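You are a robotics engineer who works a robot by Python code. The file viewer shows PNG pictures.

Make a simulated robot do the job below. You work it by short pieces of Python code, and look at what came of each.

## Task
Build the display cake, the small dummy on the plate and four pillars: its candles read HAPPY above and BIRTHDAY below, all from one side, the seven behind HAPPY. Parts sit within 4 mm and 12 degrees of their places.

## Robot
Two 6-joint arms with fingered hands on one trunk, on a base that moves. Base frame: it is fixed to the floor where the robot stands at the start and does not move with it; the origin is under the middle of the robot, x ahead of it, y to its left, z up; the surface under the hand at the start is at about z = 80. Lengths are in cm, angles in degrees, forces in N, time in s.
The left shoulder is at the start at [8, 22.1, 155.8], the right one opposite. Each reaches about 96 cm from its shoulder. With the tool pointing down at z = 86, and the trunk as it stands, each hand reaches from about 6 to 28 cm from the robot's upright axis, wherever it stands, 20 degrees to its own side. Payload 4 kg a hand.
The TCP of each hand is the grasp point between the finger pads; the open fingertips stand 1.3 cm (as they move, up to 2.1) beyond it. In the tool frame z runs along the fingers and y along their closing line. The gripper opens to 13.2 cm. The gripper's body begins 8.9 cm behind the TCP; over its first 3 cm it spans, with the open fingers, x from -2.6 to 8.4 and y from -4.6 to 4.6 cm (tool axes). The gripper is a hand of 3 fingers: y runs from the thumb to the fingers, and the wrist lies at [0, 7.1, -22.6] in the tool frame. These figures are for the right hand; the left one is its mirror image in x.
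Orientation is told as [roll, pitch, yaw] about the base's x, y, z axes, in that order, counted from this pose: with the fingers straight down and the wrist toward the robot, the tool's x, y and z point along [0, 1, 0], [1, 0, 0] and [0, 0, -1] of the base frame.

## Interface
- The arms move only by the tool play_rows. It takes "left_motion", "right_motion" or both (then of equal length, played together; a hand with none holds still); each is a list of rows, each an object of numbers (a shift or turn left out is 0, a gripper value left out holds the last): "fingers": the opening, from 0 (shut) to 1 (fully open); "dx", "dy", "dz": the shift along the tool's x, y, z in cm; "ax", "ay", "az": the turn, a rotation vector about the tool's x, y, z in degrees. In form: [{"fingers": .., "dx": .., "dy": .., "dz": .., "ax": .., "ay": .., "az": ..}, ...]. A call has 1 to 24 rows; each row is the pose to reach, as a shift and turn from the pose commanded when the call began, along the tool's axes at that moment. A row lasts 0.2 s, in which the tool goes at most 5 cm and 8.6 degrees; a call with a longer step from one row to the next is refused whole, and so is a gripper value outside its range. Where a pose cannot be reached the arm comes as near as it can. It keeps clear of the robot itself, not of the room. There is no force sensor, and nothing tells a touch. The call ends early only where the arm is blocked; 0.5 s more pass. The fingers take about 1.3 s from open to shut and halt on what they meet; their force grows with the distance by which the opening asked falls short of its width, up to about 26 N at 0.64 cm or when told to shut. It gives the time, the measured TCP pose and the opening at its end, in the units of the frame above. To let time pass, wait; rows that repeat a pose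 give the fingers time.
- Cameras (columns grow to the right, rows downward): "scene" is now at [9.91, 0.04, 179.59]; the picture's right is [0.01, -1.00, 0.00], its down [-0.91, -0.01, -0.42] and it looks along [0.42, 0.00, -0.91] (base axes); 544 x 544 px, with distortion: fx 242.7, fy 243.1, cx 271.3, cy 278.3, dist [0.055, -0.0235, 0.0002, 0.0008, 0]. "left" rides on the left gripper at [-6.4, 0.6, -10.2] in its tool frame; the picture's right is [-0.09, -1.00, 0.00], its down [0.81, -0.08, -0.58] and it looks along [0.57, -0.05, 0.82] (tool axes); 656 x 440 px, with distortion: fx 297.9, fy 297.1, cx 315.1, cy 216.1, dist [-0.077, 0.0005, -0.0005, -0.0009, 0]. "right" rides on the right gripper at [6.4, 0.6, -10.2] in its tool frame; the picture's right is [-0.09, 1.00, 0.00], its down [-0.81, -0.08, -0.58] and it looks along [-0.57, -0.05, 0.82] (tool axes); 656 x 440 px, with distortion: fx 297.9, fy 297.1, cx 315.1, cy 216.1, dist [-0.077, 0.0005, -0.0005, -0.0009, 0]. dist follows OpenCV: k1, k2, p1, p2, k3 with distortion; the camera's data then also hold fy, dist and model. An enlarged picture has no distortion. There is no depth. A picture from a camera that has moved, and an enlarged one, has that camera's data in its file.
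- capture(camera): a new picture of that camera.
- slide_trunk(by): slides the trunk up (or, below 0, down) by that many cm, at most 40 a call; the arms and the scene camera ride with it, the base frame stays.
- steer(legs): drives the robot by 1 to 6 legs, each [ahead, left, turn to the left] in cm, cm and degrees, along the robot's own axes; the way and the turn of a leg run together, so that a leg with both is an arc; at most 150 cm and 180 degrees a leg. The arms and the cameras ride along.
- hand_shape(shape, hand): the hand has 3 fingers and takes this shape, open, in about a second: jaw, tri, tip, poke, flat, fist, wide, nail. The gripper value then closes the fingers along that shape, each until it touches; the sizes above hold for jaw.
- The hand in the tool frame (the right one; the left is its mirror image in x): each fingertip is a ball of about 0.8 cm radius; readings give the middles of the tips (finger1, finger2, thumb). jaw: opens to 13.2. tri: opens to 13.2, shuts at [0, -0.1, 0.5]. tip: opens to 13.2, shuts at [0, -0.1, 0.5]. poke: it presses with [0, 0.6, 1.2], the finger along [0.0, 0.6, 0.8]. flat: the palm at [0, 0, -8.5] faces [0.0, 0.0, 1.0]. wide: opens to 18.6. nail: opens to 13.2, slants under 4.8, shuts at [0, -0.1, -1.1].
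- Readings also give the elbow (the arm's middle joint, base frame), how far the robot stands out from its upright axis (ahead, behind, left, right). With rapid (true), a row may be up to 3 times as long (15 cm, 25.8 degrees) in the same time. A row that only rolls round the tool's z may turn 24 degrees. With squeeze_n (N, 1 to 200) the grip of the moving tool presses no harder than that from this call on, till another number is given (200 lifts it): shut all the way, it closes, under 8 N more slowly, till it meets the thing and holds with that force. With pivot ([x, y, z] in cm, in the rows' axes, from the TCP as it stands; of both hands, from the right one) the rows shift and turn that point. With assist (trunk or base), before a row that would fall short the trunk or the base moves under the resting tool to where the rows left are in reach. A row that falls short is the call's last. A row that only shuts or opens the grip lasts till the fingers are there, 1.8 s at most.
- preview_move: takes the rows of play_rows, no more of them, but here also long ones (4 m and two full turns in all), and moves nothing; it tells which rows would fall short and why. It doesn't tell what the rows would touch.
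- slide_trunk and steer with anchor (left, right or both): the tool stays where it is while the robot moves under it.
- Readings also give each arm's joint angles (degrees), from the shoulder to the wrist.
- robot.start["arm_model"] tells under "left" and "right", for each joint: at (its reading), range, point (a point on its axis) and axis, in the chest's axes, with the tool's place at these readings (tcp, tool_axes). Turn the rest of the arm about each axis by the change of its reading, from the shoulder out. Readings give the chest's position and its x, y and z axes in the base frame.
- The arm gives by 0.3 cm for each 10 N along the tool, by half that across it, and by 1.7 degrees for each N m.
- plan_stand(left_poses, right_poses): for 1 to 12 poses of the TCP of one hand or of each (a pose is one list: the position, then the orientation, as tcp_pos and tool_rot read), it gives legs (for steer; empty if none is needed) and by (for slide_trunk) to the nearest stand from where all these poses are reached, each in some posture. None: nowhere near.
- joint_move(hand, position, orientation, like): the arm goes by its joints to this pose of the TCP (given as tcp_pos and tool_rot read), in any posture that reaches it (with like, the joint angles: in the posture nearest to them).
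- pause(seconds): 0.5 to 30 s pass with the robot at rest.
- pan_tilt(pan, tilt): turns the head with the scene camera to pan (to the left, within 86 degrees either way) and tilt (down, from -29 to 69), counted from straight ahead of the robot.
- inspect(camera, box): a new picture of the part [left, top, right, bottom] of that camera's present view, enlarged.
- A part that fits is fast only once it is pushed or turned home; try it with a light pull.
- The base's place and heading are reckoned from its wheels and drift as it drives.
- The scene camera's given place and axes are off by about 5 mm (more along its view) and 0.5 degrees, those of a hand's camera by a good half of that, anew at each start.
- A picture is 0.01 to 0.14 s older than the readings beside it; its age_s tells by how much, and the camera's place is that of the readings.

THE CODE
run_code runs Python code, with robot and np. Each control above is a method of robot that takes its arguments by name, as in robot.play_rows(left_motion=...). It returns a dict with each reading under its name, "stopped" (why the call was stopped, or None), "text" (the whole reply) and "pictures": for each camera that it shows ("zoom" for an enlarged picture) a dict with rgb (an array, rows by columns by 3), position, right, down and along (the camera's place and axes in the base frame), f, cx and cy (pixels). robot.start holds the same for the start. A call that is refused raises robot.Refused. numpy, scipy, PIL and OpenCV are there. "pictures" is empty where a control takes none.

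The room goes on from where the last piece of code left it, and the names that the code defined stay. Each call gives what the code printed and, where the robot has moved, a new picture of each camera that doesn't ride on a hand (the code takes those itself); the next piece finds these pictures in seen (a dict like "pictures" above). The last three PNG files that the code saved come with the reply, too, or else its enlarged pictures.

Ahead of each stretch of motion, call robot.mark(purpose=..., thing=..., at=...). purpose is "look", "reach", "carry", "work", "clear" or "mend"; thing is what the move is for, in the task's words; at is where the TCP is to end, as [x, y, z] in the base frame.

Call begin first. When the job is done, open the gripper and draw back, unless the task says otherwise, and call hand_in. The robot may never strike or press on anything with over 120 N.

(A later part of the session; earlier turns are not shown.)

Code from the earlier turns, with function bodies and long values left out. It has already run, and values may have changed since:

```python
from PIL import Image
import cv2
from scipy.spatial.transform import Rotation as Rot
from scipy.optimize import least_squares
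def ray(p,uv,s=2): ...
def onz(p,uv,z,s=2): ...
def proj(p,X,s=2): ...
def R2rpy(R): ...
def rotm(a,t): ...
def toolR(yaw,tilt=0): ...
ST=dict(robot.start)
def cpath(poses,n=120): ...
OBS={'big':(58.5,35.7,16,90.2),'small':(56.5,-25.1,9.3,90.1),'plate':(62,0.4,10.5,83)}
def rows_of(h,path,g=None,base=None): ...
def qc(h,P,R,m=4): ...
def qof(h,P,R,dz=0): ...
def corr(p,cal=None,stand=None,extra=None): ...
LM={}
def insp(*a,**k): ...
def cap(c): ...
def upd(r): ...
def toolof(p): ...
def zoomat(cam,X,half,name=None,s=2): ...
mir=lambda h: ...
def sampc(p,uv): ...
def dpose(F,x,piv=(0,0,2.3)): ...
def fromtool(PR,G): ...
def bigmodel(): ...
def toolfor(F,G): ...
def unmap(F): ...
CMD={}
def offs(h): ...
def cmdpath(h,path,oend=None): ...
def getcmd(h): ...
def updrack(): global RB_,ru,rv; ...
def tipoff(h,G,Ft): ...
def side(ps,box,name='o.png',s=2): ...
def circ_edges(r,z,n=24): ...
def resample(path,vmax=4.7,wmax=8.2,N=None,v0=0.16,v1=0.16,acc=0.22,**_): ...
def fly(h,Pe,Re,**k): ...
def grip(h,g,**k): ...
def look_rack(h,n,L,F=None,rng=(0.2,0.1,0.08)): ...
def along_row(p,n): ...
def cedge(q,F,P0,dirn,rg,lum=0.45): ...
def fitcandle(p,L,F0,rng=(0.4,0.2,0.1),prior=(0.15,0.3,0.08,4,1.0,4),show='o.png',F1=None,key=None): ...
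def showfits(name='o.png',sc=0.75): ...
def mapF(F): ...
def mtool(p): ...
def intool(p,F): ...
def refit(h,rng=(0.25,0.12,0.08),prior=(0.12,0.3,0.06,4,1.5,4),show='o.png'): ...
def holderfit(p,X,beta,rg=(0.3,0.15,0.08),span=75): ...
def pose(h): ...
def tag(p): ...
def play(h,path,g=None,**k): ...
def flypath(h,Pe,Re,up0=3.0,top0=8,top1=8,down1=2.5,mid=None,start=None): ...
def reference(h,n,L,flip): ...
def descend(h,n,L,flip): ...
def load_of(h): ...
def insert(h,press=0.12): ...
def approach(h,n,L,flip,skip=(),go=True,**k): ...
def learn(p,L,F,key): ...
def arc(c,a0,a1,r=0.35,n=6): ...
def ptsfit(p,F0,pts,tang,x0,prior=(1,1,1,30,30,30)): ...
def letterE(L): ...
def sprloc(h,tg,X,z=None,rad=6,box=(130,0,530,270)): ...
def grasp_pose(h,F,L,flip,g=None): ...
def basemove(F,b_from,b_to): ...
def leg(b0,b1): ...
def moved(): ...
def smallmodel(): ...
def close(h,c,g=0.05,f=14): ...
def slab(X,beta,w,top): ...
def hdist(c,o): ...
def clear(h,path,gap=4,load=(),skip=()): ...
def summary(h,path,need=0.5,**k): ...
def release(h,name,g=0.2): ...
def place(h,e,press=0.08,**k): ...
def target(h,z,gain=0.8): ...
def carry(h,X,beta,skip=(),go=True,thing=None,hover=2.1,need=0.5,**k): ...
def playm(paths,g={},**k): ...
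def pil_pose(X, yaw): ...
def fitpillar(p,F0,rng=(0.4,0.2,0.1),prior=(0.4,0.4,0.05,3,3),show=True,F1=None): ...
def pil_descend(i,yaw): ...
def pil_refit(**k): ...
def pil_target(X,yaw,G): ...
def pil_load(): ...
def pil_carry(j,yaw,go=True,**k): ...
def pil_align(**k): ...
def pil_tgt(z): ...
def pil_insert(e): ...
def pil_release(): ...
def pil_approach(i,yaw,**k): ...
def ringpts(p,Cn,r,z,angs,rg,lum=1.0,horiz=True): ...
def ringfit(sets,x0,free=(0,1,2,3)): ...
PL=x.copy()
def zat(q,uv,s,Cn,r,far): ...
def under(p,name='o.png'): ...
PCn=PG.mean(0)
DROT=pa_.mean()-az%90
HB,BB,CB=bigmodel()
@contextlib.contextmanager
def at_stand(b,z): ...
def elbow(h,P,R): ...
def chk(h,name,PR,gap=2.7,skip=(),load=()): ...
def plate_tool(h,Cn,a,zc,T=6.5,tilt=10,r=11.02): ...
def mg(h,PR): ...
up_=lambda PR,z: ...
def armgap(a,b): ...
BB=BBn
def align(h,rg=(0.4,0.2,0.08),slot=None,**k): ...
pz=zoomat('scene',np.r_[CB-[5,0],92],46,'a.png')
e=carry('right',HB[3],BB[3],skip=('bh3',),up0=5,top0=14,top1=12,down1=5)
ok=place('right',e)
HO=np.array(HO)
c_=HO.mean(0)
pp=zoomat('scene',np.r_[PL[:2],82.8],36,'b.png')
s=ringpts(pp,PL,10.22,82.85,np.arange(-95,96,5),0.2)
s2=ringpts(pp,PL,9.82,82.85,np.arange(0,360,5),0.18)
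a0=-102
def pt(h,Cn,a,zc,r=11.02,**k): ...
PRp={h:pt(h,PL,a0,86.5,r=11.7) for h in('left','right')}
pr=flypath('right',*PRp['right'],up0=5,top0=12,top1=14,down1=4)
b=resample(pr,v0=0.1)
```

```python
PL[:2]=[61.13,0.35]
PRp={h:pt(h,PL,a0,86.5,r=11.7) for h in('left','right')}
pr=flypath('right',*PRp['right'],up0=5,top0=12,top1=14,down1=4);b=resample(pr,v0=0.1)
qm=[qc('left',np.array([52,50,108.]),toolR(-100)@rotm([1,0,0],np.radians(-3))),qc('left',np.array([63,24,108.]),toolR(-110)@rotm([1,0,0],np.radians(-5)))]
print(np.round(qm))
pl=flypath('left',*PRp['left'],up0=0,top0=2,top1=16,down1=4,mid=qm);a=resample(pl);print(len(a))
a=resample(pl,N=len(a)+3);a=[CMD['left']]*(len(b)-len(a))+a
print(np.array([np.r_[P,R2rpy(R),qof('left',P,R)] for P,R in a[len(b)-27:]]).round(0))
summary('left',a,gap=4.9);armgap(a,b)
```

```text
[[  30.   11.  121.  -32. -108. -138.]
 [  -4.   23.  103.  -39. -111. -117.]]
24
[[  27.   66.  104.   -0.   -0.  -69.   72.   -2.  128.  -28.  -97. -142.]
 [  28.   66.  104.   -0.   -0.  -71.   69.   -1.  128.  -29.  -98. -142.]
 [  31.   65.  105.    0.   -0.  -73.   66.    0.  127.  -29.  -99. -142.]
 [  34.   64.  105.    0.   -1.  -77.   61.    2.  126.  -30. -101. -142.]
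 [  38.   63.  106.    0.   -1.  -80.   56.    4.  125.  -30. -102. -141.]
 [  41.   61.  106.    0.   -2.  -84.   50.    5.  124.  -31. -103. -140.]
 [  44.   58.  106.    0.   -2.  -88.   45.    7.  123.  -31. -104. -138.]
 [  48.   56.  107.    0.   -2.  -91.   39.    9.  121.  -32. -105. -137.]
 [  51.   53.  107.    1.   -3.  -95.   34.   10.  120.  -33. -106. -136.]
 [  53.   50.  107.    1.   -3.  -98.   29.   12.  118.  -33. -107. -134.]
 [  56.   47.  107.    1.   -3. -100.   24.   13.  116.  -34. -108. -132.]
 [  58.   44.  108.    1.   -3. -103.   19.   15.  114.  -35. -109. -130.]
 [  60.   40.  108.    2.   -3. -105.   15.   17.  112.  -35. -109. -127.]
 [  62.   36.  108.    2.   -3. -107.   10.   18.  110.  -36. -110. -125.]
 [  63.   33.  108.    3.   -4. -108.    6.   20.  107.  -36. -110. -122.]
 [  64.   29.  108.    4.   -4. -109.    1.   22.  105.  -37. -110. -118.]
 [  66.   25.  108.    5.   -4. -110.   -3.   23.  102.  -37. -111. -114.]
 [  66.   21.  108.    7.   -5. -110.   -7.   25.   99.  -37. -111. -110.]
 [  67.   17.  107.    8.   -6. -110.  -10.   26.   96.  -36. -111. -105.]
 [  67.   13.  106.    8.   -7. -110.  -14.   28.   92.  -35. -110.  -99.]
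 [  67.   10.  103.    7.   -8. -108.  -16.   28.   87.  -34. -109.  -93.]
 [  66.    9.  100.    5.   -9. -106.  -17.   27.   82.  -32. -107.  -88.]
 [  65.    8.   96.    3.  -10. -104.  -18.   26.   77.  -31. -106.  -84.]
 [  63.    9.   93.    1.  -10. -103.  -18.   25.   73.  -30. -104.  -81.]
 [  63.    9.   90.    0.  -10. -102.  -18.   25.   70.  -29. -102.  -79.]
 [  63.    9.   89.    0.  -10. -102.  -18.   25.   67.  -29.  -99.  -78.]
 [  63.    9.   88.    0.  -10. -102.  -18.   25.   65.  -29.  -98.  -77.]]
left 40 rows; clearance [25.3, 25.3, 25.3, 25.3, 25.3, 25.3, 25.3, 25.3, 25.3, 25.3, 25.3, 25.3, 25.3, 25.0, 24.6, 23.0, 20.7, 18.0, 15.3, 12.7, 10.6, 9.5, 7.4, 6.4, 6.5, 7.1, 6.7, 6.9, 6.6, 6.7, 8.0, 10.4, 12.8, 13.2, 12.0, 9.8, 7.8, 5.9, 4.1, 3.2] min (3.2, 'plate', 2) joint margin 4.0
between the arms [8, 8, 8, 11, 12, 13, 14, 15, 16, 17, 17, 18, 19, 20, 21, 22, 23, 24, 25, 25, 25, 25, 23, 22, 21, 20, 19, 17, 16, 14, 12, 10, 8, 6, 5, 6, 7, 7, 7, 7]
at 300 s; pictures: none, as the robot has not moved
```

```python
release('right','bh3',g=0.2)
robot.mark(purpose='reach',thing='plate',at=pt('right',PL,a0,82.25)[0].round(1).tolist())
n=len(b)
playm({'left':a,'right':b},{'left':[0.2]*14+[0.371]*(n-14),'right':[0.2]*5+[0.371]*(n-5)},squeeze_n=200)
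for h in('left','right'): print(ST[h+'_fingertips'],ST[h+'_joint angles'])
pL=cap('left');pR=cap('right');Image.fromarray(pL['rgb']).resize((1312,880)).save('a.png');Image.fromarray(pR['rgb']).resize((1312,880)).save('b.png')
```

```text
right gap 2.53 [[1.21, 2.03, 0.55], [-1.23, 1.96, 0.51], [-0.02, -2.16, 0.34]]
left hand would fall short: row 19, 20, 21, 22, 23, 24 (row 19: the arm would meet the other arm; short by 7.6 cm and 2.0 degrees; no clear posture reaches the last pose from here; it does with the base 10.0 cm ahead and 0.0 to the left; it does with the tool turned by [-6.0, -29.0, 5.0] degrees about the base axes; with assist the robot looks for a place from which the rows are in reach)
right hand would fall short: row 16, 17, 18, 19, 20, 21, 22, 23, 24 (row 16: joint 6 at its end (1 is at the shoulder); short by 1.0 cm and 143.0 degrees; another posture of the arm reaches the last pose; with assist the robot looks for a place from which the rows are in reach)
left fingertips at the last pose, as now bent (base frame): [[61.2, 7.0, 87.4], [63.6, 6.5, 87.4], [63.2, 10.8, 86.8]]
right fingertips at the last pose, as now bent (base frame): [[60.1, -10.1, 86.7], [57.7, -9.6, 86.7], [59.8, -5.8, 87.5]]
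Traceback (most recent call last):
  File "code142", line 4, in <module>
    playm({'left':a,'right':b},{'left':[0.2]*14+[0.371]*(n-14),'right':[0.2]*5+[0.371]*(n-5)},squeeze_n=200)
    ~~~~~^^^^^^^^^^^^^^^^^^^^^^^^^^^^^^^^^^^^^^^^^^^^^^^^^^^^^^^^^^^^^^^^^^^^^^^^^^^^^^^^^^^^^^^^^^^^^^^^^^^
  File "code85", line 9, in playm
    if 'every row is in reach' not in r['text']: print(r['text']);raise RuntimeError('preview falls short')
                                                                  ^^^^^^^^^^^^^^^^^^^^^^^^^^^^^^^^^^^^^^^^^
RuntimeError: preview falls short
at 301 s; pictures: scene
```

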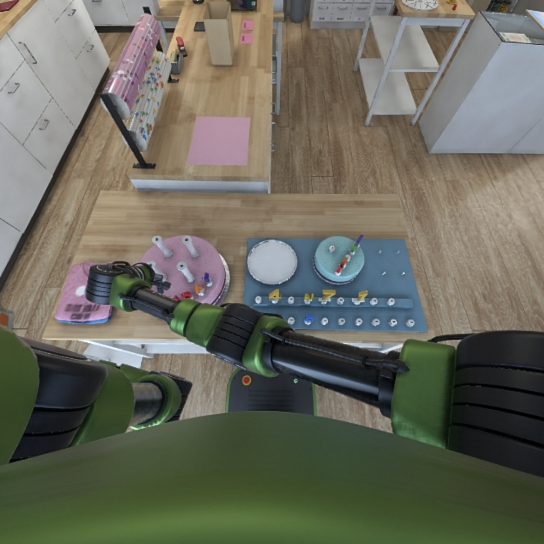

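```python
_rows_of0=rows_of
def rows_of(h,path,gs,start):
    rows=_rows_of0(h,path,gs,start);prev=np.zeros(3)
    for r in rows:
        v=np.array([r['ax'],r['ay'],r['az']]);n=np.linalg.norm(v)
        if n>1e-6:
            v=min((v,v*(1-360/n)),key=lambda w:np.linalg.norm(w-prev))
        r['ax'],r['ay'],r['az']=map(float,v);prev=v
    return rows
idx=np.unique(np.linspace(0,n-1,24).round().astype(int))
print(robot.preview_move(left_motion=rows_of('left',[a[i] for i in idx],None,CMD['left']),right_motion=rows_of('right',[b[i] for i in idx],None,CMD['right']))['text'])
```

```text
every row is in reach
left fingertips at the last pose, as now bent (base frame): [[61.2, 7.0, 87.4], [63.6, 6.5, 87.4], [63.2, 10.8, 86.8]]
right fingertips at the last pose, as now bent (base frame): [[60.1, -10.1, 86.7], [57.7, -9.6, 86.7], [59.8, -5.8, 87.5]]
at 301 s; pictures: scene
```

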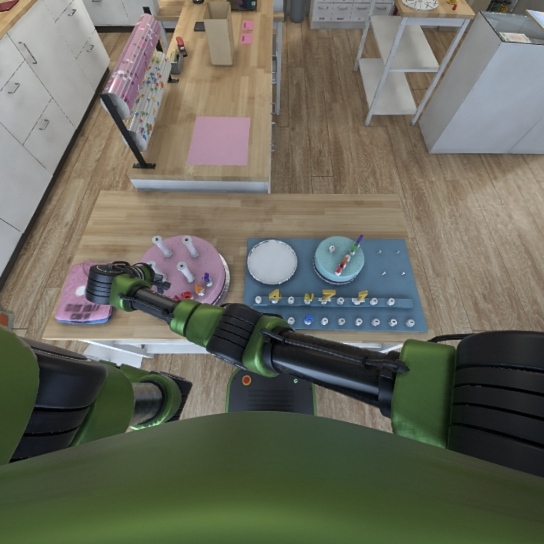

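```python
robot.mark(purpose='reach',thing='plate',at=pt('right',PL,a0,82.25)[0].round(1).tolist())
playm({'left':a,'right':b},{'left':[0.2]*14+[0.371]*(n-14),'right':[0.2]*5+[0.371]*(n-5)},squeeze_n=200)
for h in('left','right'): print(ST[h+'_fingertips'],ST[h+'_joint angles'])
pL=cap('left');pR=cap('right');Image.fromarray(pL['rgb']).resize((1312,880)).save('a.png');Image.fromarray(pR['rgb']).resize((1312,880)).save('b.png')
```

```text
left at [62.82  8.75 87.58] [  -0.1  -10.  -101.8] gap 4.96 read-cmd [ 0.02 -0.06  0.05  0.09  0.1   0.02] t 310.4 chest z 147.39
right at [59.27 -8.02 87.55] [  -0.1   10.  -101.8] gap 4.88 read-cmd [-0.04 -0.11 -0.01  0.05  0.18  0.08] t 310.4 chest z 147.39
[[-1.22, 3.31, 0.46], [1.21, 3.23, 0.46], [0.03, -3.39, 0.39]] [-18.2, 23.9, 0.0, 66.7, -29.2, -98.1, -76.9]
[[1.25, 3.22, 0.49], [-1.21, 3.12, 0.5], [0.04, -3.33, 0.47]] [-3.2, 17.8, 0.0, 71.7, 49.8, -85.1, 93.4]
at 310 s; pictures: scene, a.png, b.png
```

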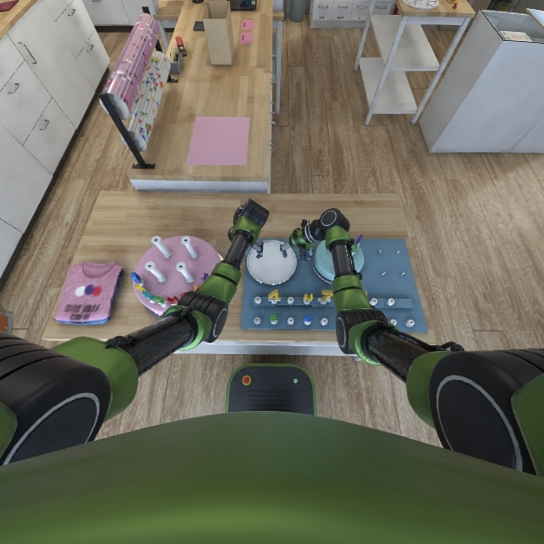

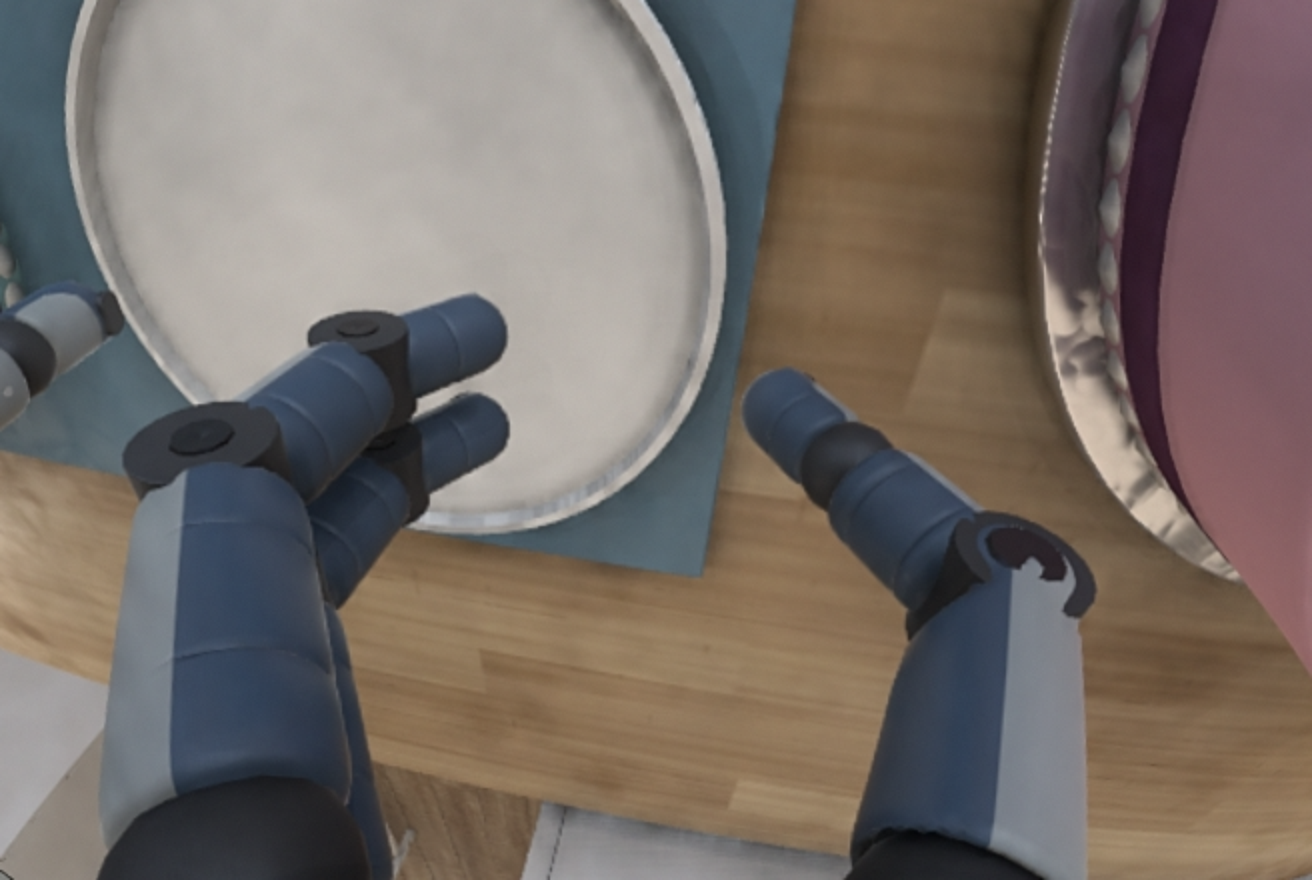

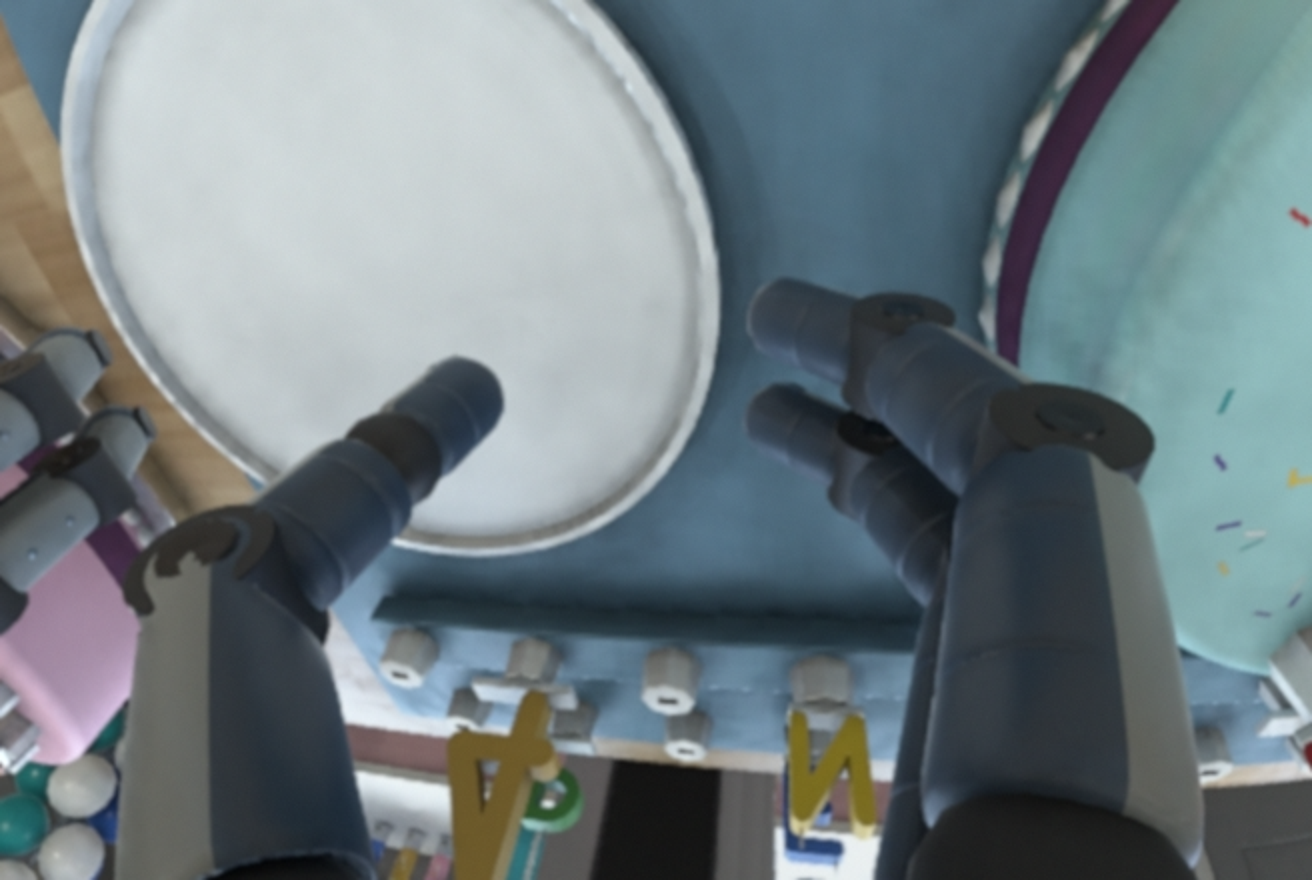

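```python
def platefit(p,Cn,z,rgs=(0.3,0.15,0.1),name=None,tilt=False):
    q=corr(p);x=np.array([Cn[0],Cn[1],z,0,0],float);H,W=p['rgb'].shape[:2]
    for rg in rgs:
        Rm=Rot.from_rotvec(np.radians([x[3],x[4],0])).as_matrix();F=(x[:3].copy(),Rm);c=Rm.T@(q['position']-F[0]);E=[]
        for a_ in np.radians(np.arange(0,360,3)):
            u=np.array([np.cos(a_),np.sin(a_),0])
            for r in(10.22,9.83):
                if r>10 and c@u>r-0.3: continue
                if r<10 and rg>0.2: continue
                Xw=F[0]+Rm@(r*u)
                if (Xw-q['position'])@q['along']<2: continue
                uv=proj(q,Xw,1)
                if not(6<uv[0]<W-6 and 6<uv[1]<H-6): continue
                e=cedge(q,F,r*u,u,rg,1.0)
                if e: E.append((r,e[1]))
        rays=[ray(q,uv,1) for r,uv in E];O=rays[0][0];D=np.array([r_[1] for r_ in rays]);rr=np.array([e[0] for e in E])
        def f(y):
            nrm=Rot.from_rotvec(np.radians([y[3],y[4],0])).as_matrix()[:,2];Xp=O+D*(((y[:3]-O)@nrm)/(D@nrm))[:,None]
            return np.r_[(np.linalg.norm(Xp-y[:3],axis=1)-rr-y[5]*np.sign(rr-10))/0.025,y[3:5]/(3 if tilt else 0.001),y[5]/0.01]
        s=least_squares(f,np.r_[x,0],loss='cauchy');x=s.x[:5]
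    good=abs(s.fun[:-3])<2
    if name:
        im=cv2.resize(np.asarray(p['rgb']),None,fx=2,fy=2,interpolation=cv2.INTER_CUBIC)
        for (r,uv),g in zip(E,good): cv2.circle(im,tuple(int(v*2+.5) for v in uv),2,(0,255,0) if g else (255,0,0),-1)
        Image.fromarray(im).save(name)
    return x,int(good.sum()),len(E)
for h,p,nm in(('left',pL,'a.png'),('right',pR,'b.png')):
    print(h,corr(p)['position'],platefit(p,PL,82.85,name=nm),platefit(p,PL,82.85,tilt=True),'cam pose - fused',toolof(p)[0]-pose(h)[0])
```

```text
left [56.84 11.29 98.  ] (array([61.08,  0.36, 82.97, -0.  , -0.  ]), 118, 119) (array([61.09,  0.36, 82.95, -0.19, -0.06]), 119, 121) cam pose - fused [-0. -0.  0.]
right [ 64.71 -11.76  97.27] (array([60.98,  0.33, 82.89,  0.  , -0.  ]), 133, 133) (array([60.92,  0.33, 82.85,  0.28, -0.24]), 133, 133) cam pose - fused [ 0.  0. -0.]
at 310 s; pictures: a.png, b.png
```

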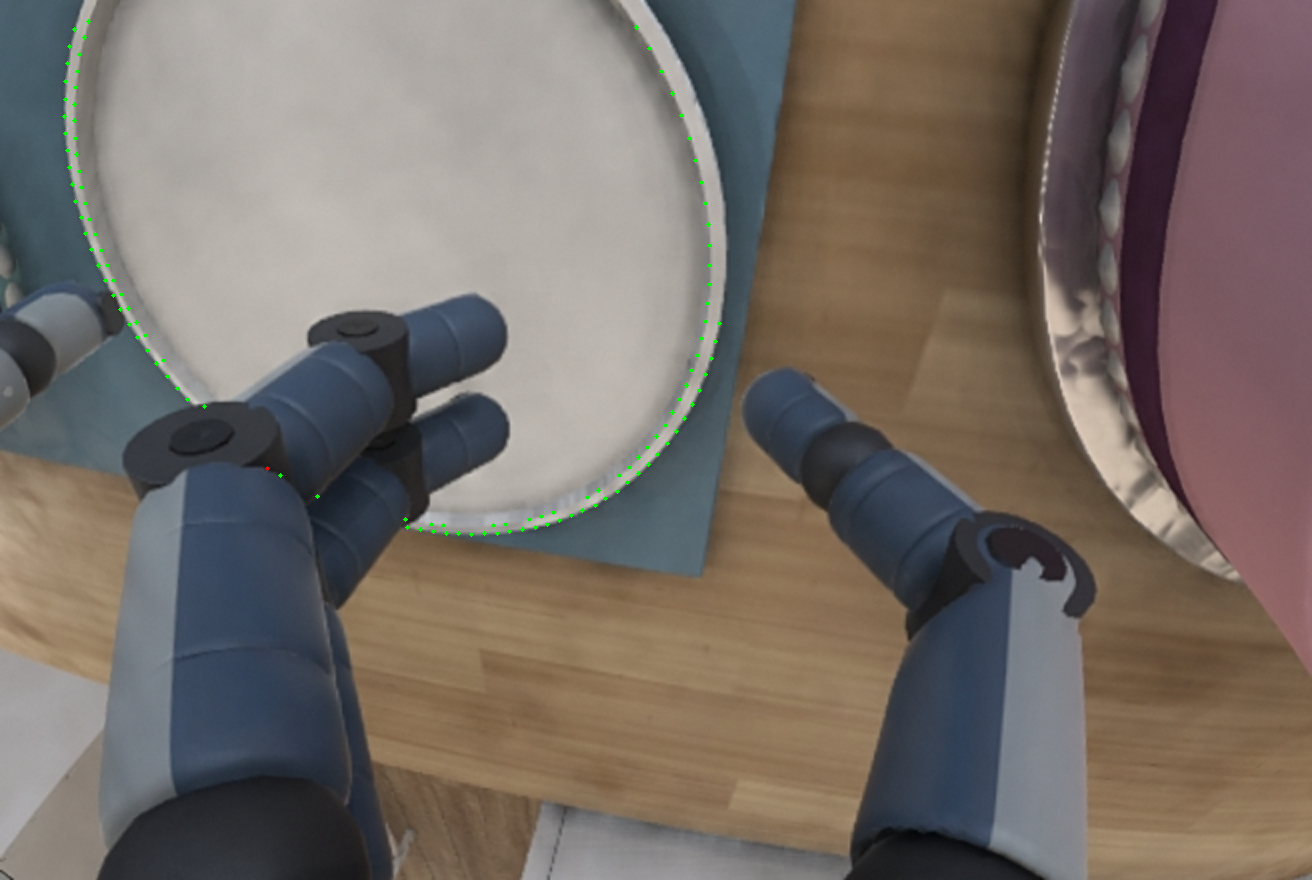

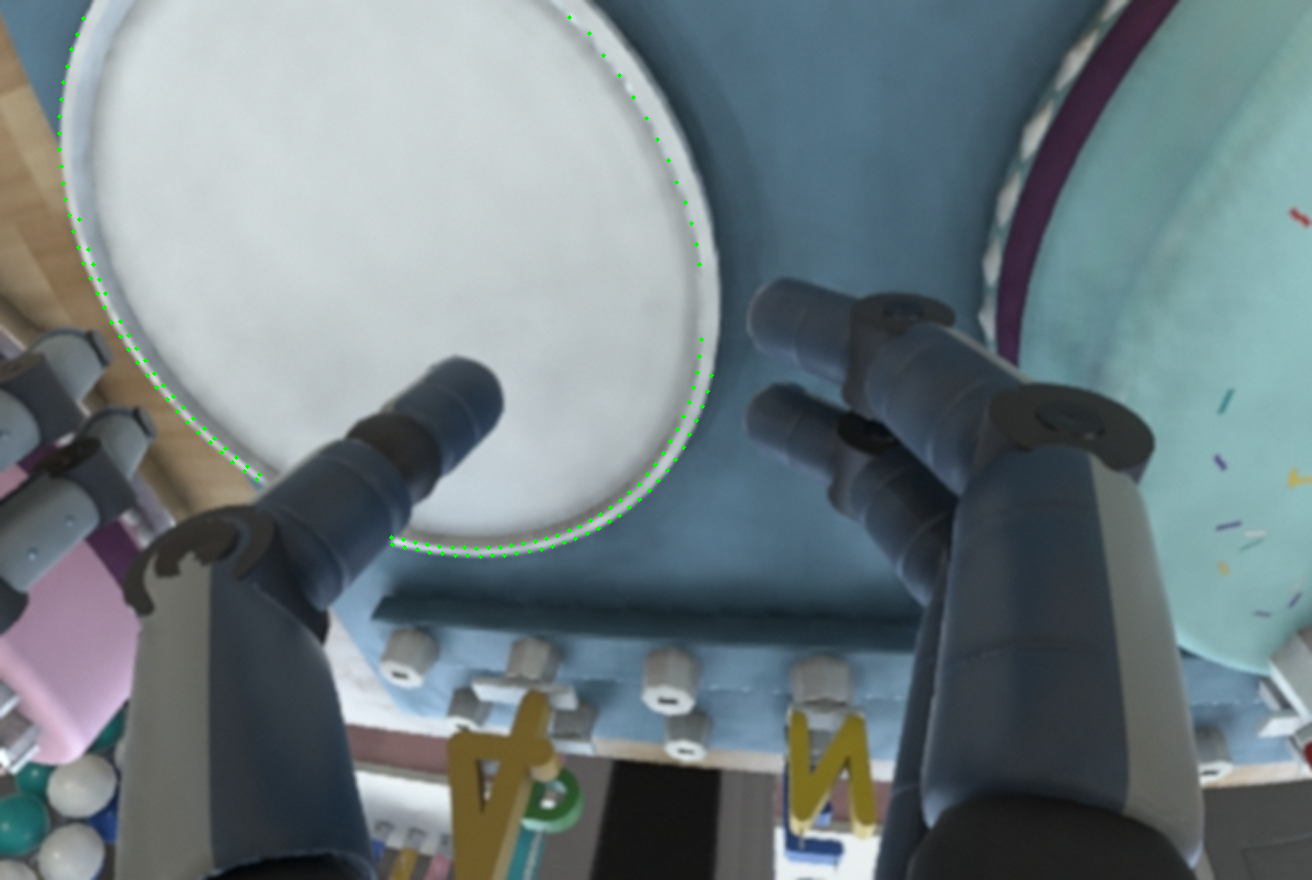

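```python
CP={'left':np.array([61.08,0.36]),'right':np.array([61.0,0.33])};RC={'left':10.89,'right':11.08};ZC={'left':82.33,'right':82.33}
def ptl(h,Cn,a,z,out): return pt(h,Cn,a,z,r=RC[h]+out)
paths={}
for h in('left','right'):
    cp=[CMD[h],ptl(h,CP[h],a0,84,0.65),ptl(h,CP[h],a0,ZC[h],0.6),ptl(h,CP[h],a0,ZC[h],0.45)]
    paths[h]=resample(cpath(cp),N=6,v1=0.05,acc=0.12)+[ptl(h,CP[h],a0,ZC[h],o) for o in(0.15,-0.1,-0.3,-0.4)]
    print(np.array([P for P,R in paths[h]]).round(2));summary(h,paths[h],gap=4.9,skip=('plate',),need=0.3)
```

```text
[[62.79  8.75 86.92]
 [62.76  8.7  86.03]
 [62.74  8.64 84.99]
 [62.72  8.59 84.19]
 [62.71  8.53 83.65]
 [62.69  8.44 83.39]
 [62.62  8.15 83.39]
 [62.57  7.9  83.39]
 [62.53  7.71 83.39]
 [62.51  7.61 83.39]]
left 10 rows; clearance [4.1, 3.2, 2.2, 1.4, 0.8, 0.6, 0.6, 0.6, 0.6, 0.6] min (0.6, 'table', 2) joint margin 18.0
Traceback (most recent call last):
  File "code146", line 7, in <module>
    print(np.array([P for P,R in paths[h]]).round(2));summary(h,paths[h],gap=4.9,skip=('plate',),need=0.3)
                                                      ~~~~~~~^^^^^^^^^^^^^^^^^^^^^^^^^^^^^^^^^^^^^^^^^^^^^
  File "code66", line 31, in summary
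    assert len(cl)<9 or min(cl[4:-4])>=1.5,'too tight in flight'
           ^^^^^^^^^^^^^^^^^^^^^^^^^^^^^^^
AssertionError: too tight in flight
at 310 s; pictures: none, as the robot has not moved
```

```python
for h in('left','right'):
    cp=[CMD[h],ptl(h,CP[h],a0,84,0.65),ptl(h,CP[h],a0,ZC[h],0.6),ptl(h,CP[h],a0,ZC[h],0.45)]
    paths[h]=resample(cpath(cp),N=6,v1=0.05,acc=0.12)+[ptl(h,CP[h],a0,ZC[h],o) for o in(0.15,-0.1,-0.3,-0.4)]
    print([x[1] for x in clear(h,paths[h],gap=4.9,skip=('plate',))])
playm(paths)
def plate_state(Cn,z,tilt=True):
    o={}
    for h,nm in(('left','a.png'),('right','b.png')):
        p=cap(h);x,k,m=platefit(p,Cn,z,tilt=tilt,name=nm);P,R=mtool(p);tips=np.array(ST[h+'_fingertips']);W=P+tips@R.T;Rm=Rot.from_rotvec(np.radians([x[3],x[4],0])).as_matrix();L=(W-x[:3])@Rm
        print(h,'plate',x,k,m,'| tips r',np.hypot(L[:,0],L[:,1]),'z-rim',L[:,2],'az',np.degrees(np.arctan2(L[:,1],L[:,0])),'| in tool',tips[:,1]);o[h]=x
    return o
o=plate_state(PL,82.9)
```

```text
[(4.1, 'table', 2), (3.2, 'table', 2), (2.2, 'table', 2), (1.4, 'table', 2), (0.8, 'table', 2), (0.6, 'table', 2), (0.6, 'table', 2), (0.6, 'table', 2), (0.6, 'table', 2), (0.6, 'table', 2)]
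[(2.4, 'small', 3), (1.8, 'small', 3), (1.4, 'small', 3), (1.3, 'table', 1), (0.7, 'table', 0), (0.5, 'table', 1), (0.5, 'table', 1), (0.5, 'table', 1), (0.5, 'table', 1), (0.5, 'table', 1)]
left at [62.56  7.66 83.42] [  -0.1   -9.9 -101.8] gap 5.17 read-cmd [0.1  0.1  0.05 0.21 0.06 0.06] t 313.0 chest z 147.39
right at [59.37 -6.99 83.36] [  -0.1    9.9 -101.8] gap 4.99 read-cmd [ 0.   -0.02 -0.06 -0.05  0.22  0.11] t 313.0 chest z 147.39
left plate [61.09  0.31 82.96 -0.22  0.09] 83 84 | tips r [ 4.31  4.4  10.89] z-rim [ 0.59  0.58 -0.38] az [94.17 61.79 77.56] | in tool [ 3.31  3.23 -3.5 ]
right plate [60.96  0.23 82.85  0.62  0.04] 90 92 | tips r [10.72 10.76  4.03] z-rim [-0.43 -0.49  0.67] az [ -95.52 -108.19 -101.26] | in tool [ 3.38  3.43 -3.33]
at 313 s; pictures: scene, a.png, b.png
```

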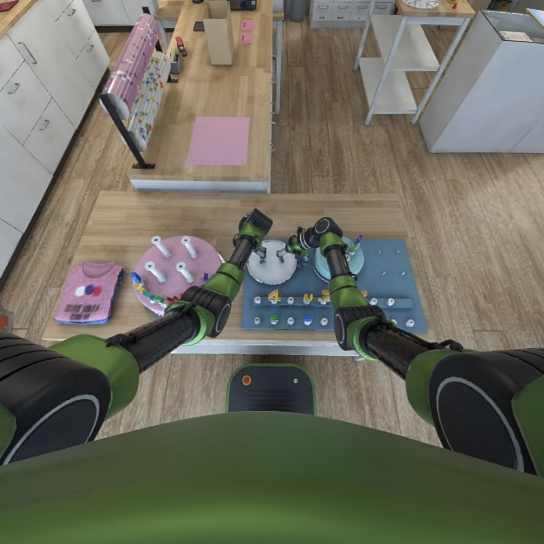

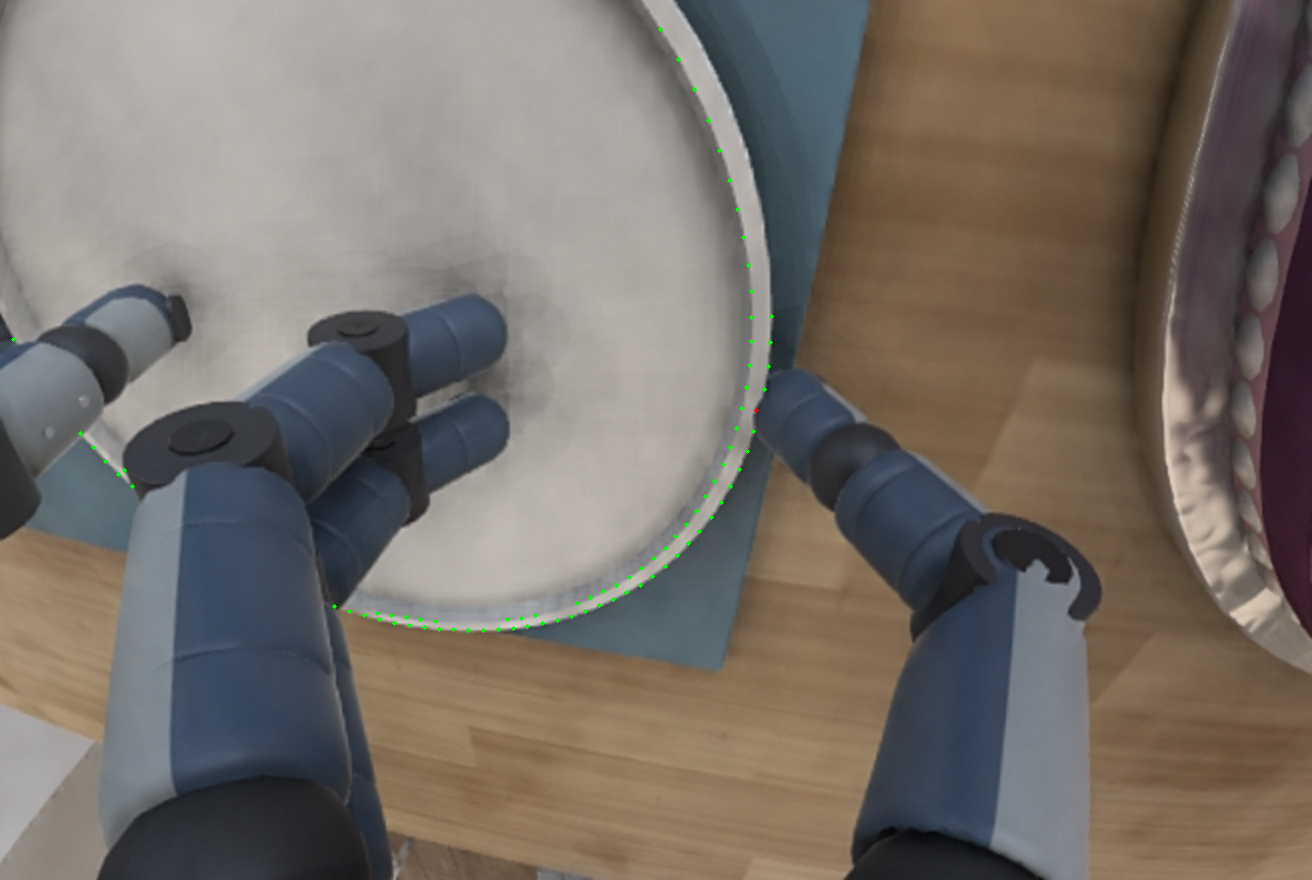

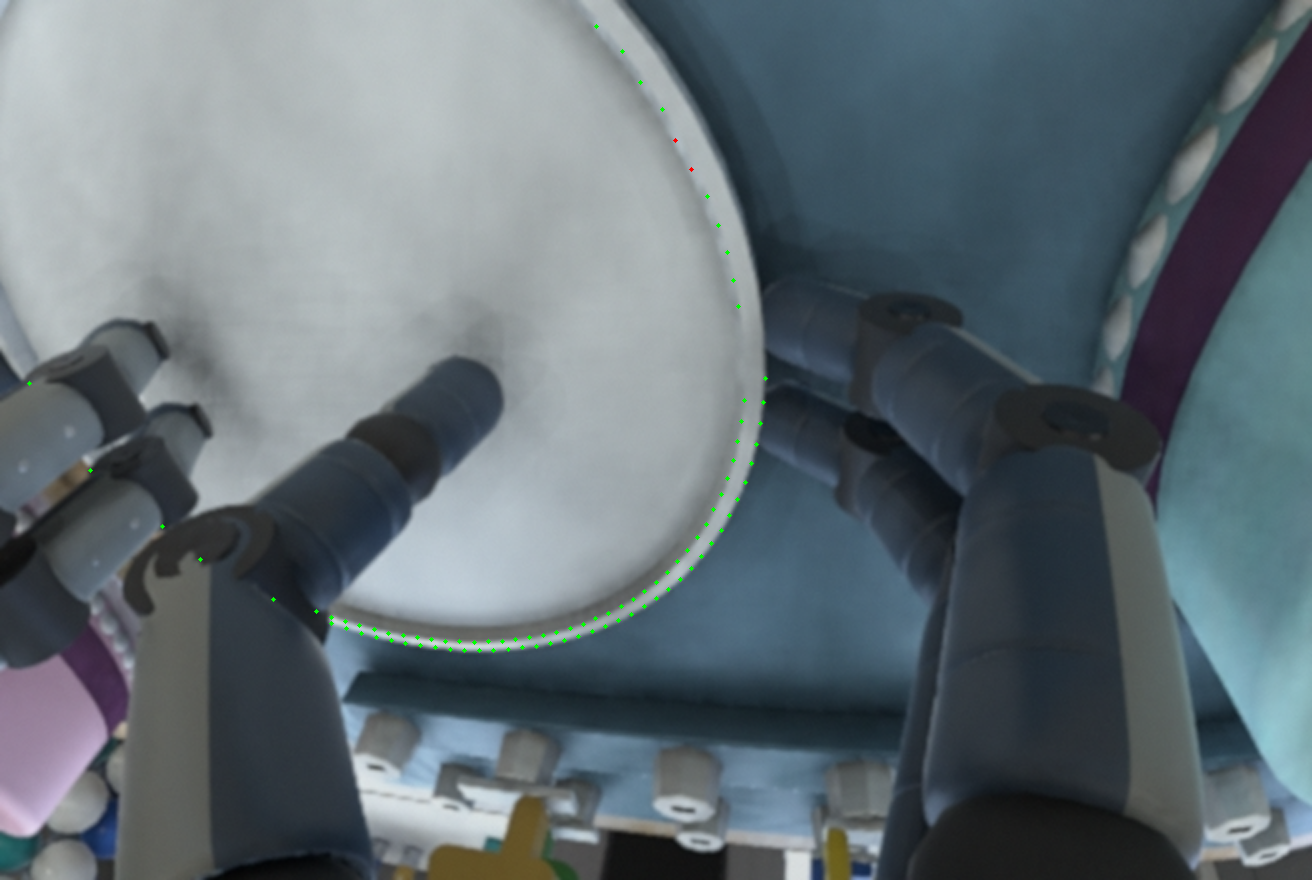

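```python
PC0=np.array([61.03,0.28,82.9]);F0=(PC0,np.eye(3))
GP={}
for h in('left','right'):
    P,R=mapF(ptl(h,CP[h],a0,ZC[h],-0.45));GP[h]=(P-PC0,R)
def ptools(F): return {h:unmap((F[0]+F[1]@GP[h][0],F[1]@GP[h][1])) for h in GP}
Rz_=lambda d:rotm([0,0,1],np.radians(d))
HC=np.array([60.30,35.38]);DROT=-19.6
cp=[(PC0+[0,0,2.5],np.eye(3)),(PC0+[0,0,10],Rz_(-3)),(PC0+[0,5,19],Rz_(-10)),(np.r_[60.6,14,104.5],Rz_(-15)),(np.r_[60.3,30,104.2],Rz_(DROT)),(np.r_[HC,104],Rz_(DROT)),(np.r_[HC,102.6],Rz_(DROT))]
pf=resample(cpath(cp),vmax=2.6,N=None,v0=0.15,v1=0.08,acc=0.12);print(len(pf))
pth={h:[ptools(F)[h] for F in pf] for h in GP}
def plate_clear(F):
    best=(99,'')
    for a_ in np.radians(np.arange(0,360,10)):
        for r,dz in((10.22,-0.92),(7.4,-1.82),(4,-0.92)):
            c=F[0]+F[1]@[r*np.cos(a_),r*np.sin(a_),dz]
            for n_,o_ in OBS.items():
                if n_!='plate': best=min(best,(round(float(hdist(c,o_)),1),n_))
    return best
for F,l,r in zip(pf,pth['left'],pth['right']): print(F[0].round(1),plate_clear(F),mg('left',l),mg('right',r),clear('left',[l],gap=4.9,skip=('plate',))[0][1],clear('right',[r],gap=4.9,skip=('plate',))[0][1])
armgap(pth['left'],pth['right'])
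```

```text
25
[61.   0.3 85.9] (6.0, 'N4') 18 32 (3.6, 'table', 2) (2.9, 'small', 3)
[61.   0.3 86.8] (6.0, 'N4') 17 31 (4.5, 'table', 2) (3.4, 'small', 3)
[61.   0.4 87.9] (6.0, 'N4') 16 30 (5.6, 'table', 2) (3.9, 'small', 6)
[61.   0.5 89.4] (6.0, 'N4') 14 29 (6.7, 'big', 5) (4.5, 'small', 6)
[61.   0.8 91.1] (6.0, 'N4') 12 28 (7.4, 'big', 5) (5.6, 'small', 6)
[61.   1.4 93.2] (5.9, 'N4') 10 27 (8.5, 'big', 5) (7.4, 'small', 6)
[61.   2.2 95.4] (5.9, 'N4') 8 26 (8.7, 'big', 2) (9.6, 'small', 6)
[61.   3.5 97.6] (6.7, 'N4') 6 26 (9.3, 'big', 2) (12.2, 'small', 6)
[61.   5.1 99.7] (7.9, 'N4') 4 26 (10.0, 'peg0', 5) (12.8, 'N4', 1)
[ 60.9   7.  101.4] (9.3, 'N4') 3 27 (9.2, 'peg0', 5) (12.9, 'N4', 1)
[ 60.8   9.2 102.7] (8.3, 'bh7') 3 28 (8.4, 'peg0', 5) (13.1, 'N4', 1)
[ 60.7  11.7 103.5] (7.1, 'peg0') 3 29 (6.7, 'peg0', 2) (13.1, 'N4', 1)
[ 60.7  14.2 103.9] (5.1, 'peg0') 4 31 (4.9, 'peg0', 2) (13.3, 'N4', 1)
[ 60.6  16.8 104.1] (3.7, 'peg0') 5 30 (3.5, 'peg0', 2) (13.8, 'N4', 1)
[ 60.5  19.4 104.2] (3.3, 'peg0') 6 27 (3.0, 'peg0', 2) (12.1, 'bh7', 2)
[ 60.5  21.9 104.3] (2.6, 'peg0') 8 24 (3.1, 'peg0', 2) (10.7, 'bh7', 2)
[ 60.4  24.5 104.3] (2.6, 'peg0') 9 22 (3.9, 'peg0', 2) (9.5, 'peg0', 2)
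[ 60.4  27.  104.2] (2.5, 'peg1') 10 19 (3.4, 'peg3', 2) (7.8, 'peg1', 2)
[ 60.3  29.2 104.2] (2.5, 'peg1') 11 17 (3.0, 'peg3', 2) (6.3, 'peg1', 2)
[ 60.3  31.1 104.1] (2.4, 'peg1') 13 16 (2.9, 'peg3', 2) (5.2, 'peg1', 2)
[ 60.3  32.7 104. ] (2.3, 'peg1') 14 14 (2.8, 'peg3', 2) (4.6, 'peg1', 2)
[ 60.3  34.  103.8] (2.1, 'peg0') 14 14 (3.1, 'peg3', 2) (4.2, 'peg1', 2)
[ 60.3  34.9 103.4] (1.7, 'peg0') 15 13 (3.3, 'peg3', 2) (3.6, 'peg1', 1)
[ 60.3  35.3 103. ] (1.2, 'peg0') 16 13 (3.0, 'peg3', 0) (2.9, 'peg1', 1)
[ 60.3  35.4 102.6] (0.9, 'peg0') 17 13 (2.6, 'peg3', 0) (2.6, 'peg1', 1)
between the arms [5, 5, 5, 5, 5, 5, 5, 5, 5, 5, 5, 5, 5, 5, 5, 5, 5, 5, 5, 4, 4, 4, 4, 4, 4]
at 313 s; pictures: none, as the robot has not moved
```

```python
robot.mark(purpose='carry',thing='plate',at=ptools((np.r_[HC,100.85],Rz_(DROT)))['right'][0].round(1).tolist())
lf=[(PC0+[0,0,d],np.eye(3)) for d in(0.2,0.7,1.4,2.1,2.5)]
playm({h:[ptools(F)[h] for F in lf] for h in GP})
o=plate_state(PC0,85.4)
```

```text
left at [62.6  7.6 85.8] [  -0.1   -9.9 -101.8] gap 5.07 read-cmd [ 0.18  0.06 -0.17  0.23  0.1   0.14] t 314.6 chest z 147.39
right at [59.48 -6.93 85.8 ] [  -0.1    9.9 -101.8] gap 4.95 read-cmd [ 0.17 -0.01 -0.15 -0.15  0.16  0.13] t 314.6 chest z 147.39
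left plate [61.17  0.3  85.33 -1.01  2.27] 77 79 | tips r [ 4.25  4.31 10.71] z-rim [ 0.65  0.72 -0.23] az [95.04 62.08 77.91] | in tool [ 3.31  3.23 -3.4 ]
right plate [61.26  0.26 85.41 -0.16  0.41] 77 81 | tips r [10.62 10.57  4.06] z-rim [-0.74 -0.68  0.48] az [ -96.24 -109.47 -104.08] | in tool [ 3.3   3.19 -3.33]
at 315 s; pictures: scene, a.png, b.png
```

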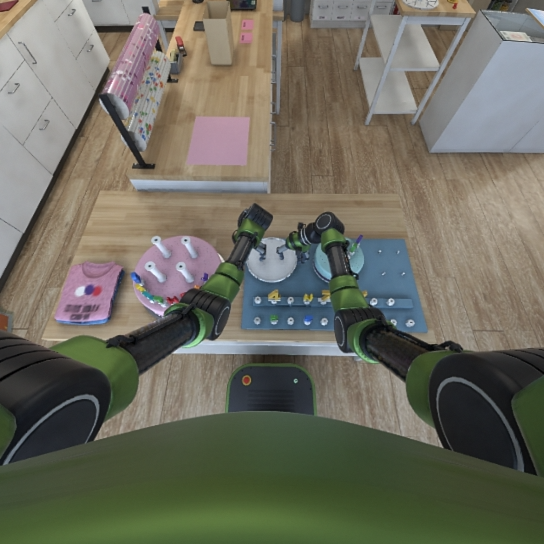

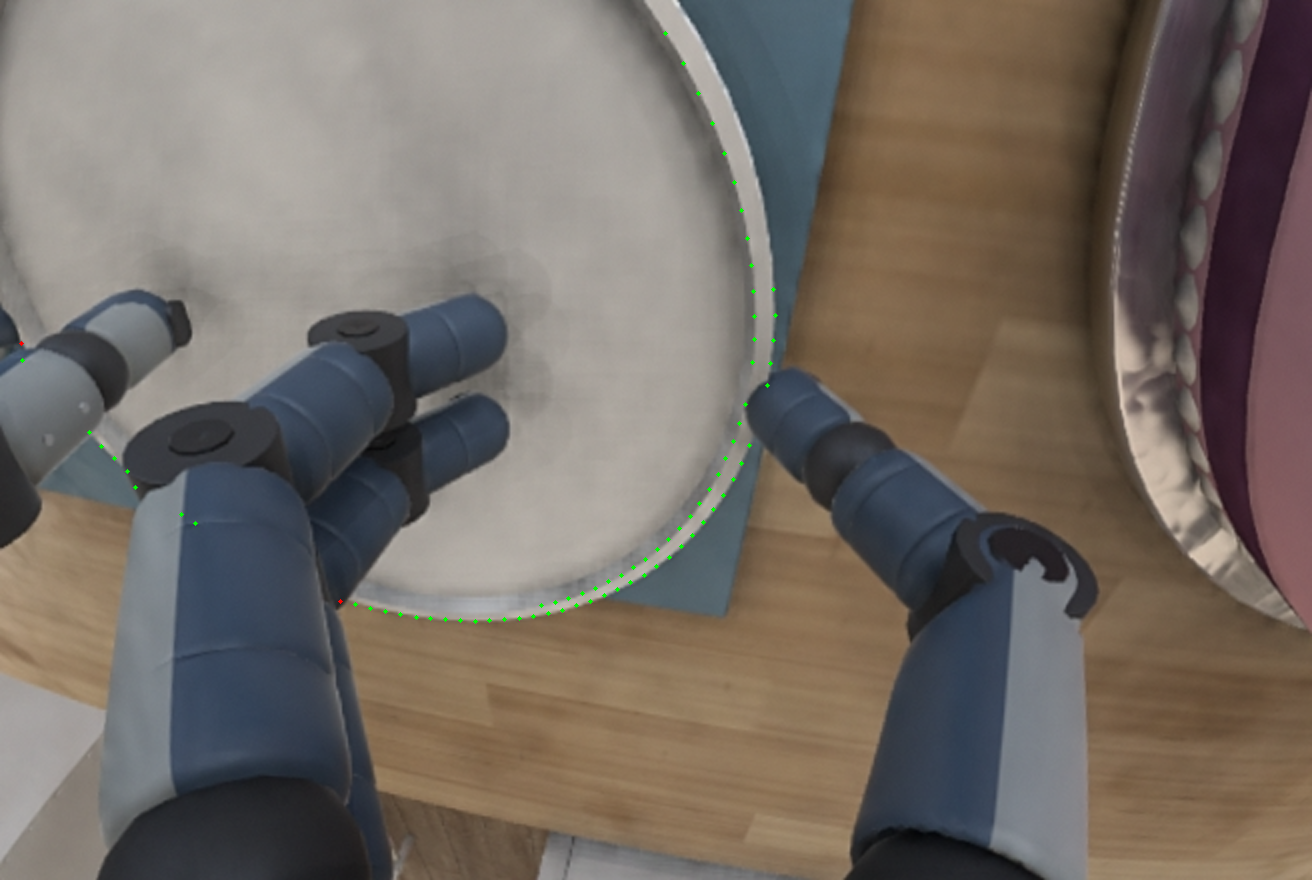

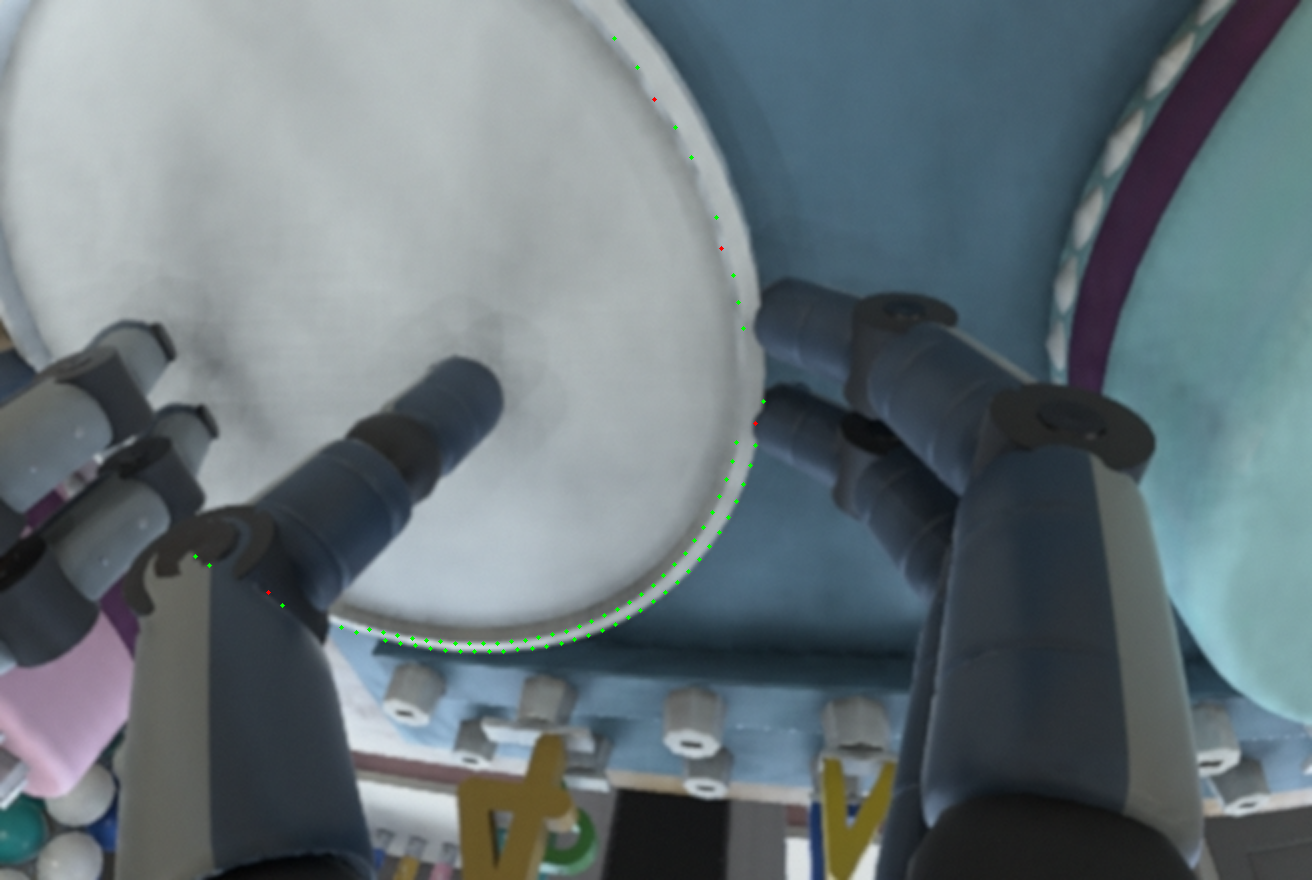

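```python
zl=insp('left',[300,130,470,260],'a.png');zr=insp('right',[300,110,470,250],'b.png');zs_=zoomat('scene',np.r_[PL[:2],85.4],36,'c.png')
print(platefit(zs_,PC0,85.4,tilt=True),platefit(zs_,PC0,85.4))
print(ST['left_fingertips'],ST['right_fingertips'])
```

```text
(array([61.14,  0.37, 85.25,  0.23,  1.83]), 129, 142) (array([60.84,  0.52, 85.43, -0.  ,  0.  ]), 95, 128)
[[-1.22, 3.31, 0.46], [1.21, 3.23, 0.46], [0.02, -3.4, 0.39]] [[1.24, 3.3, 0.53], [-1.2, 3.19, 0.47], [0.04, -3.33, 0.47]]
at 315 s; pictures: a.png, b.png, c.png
```

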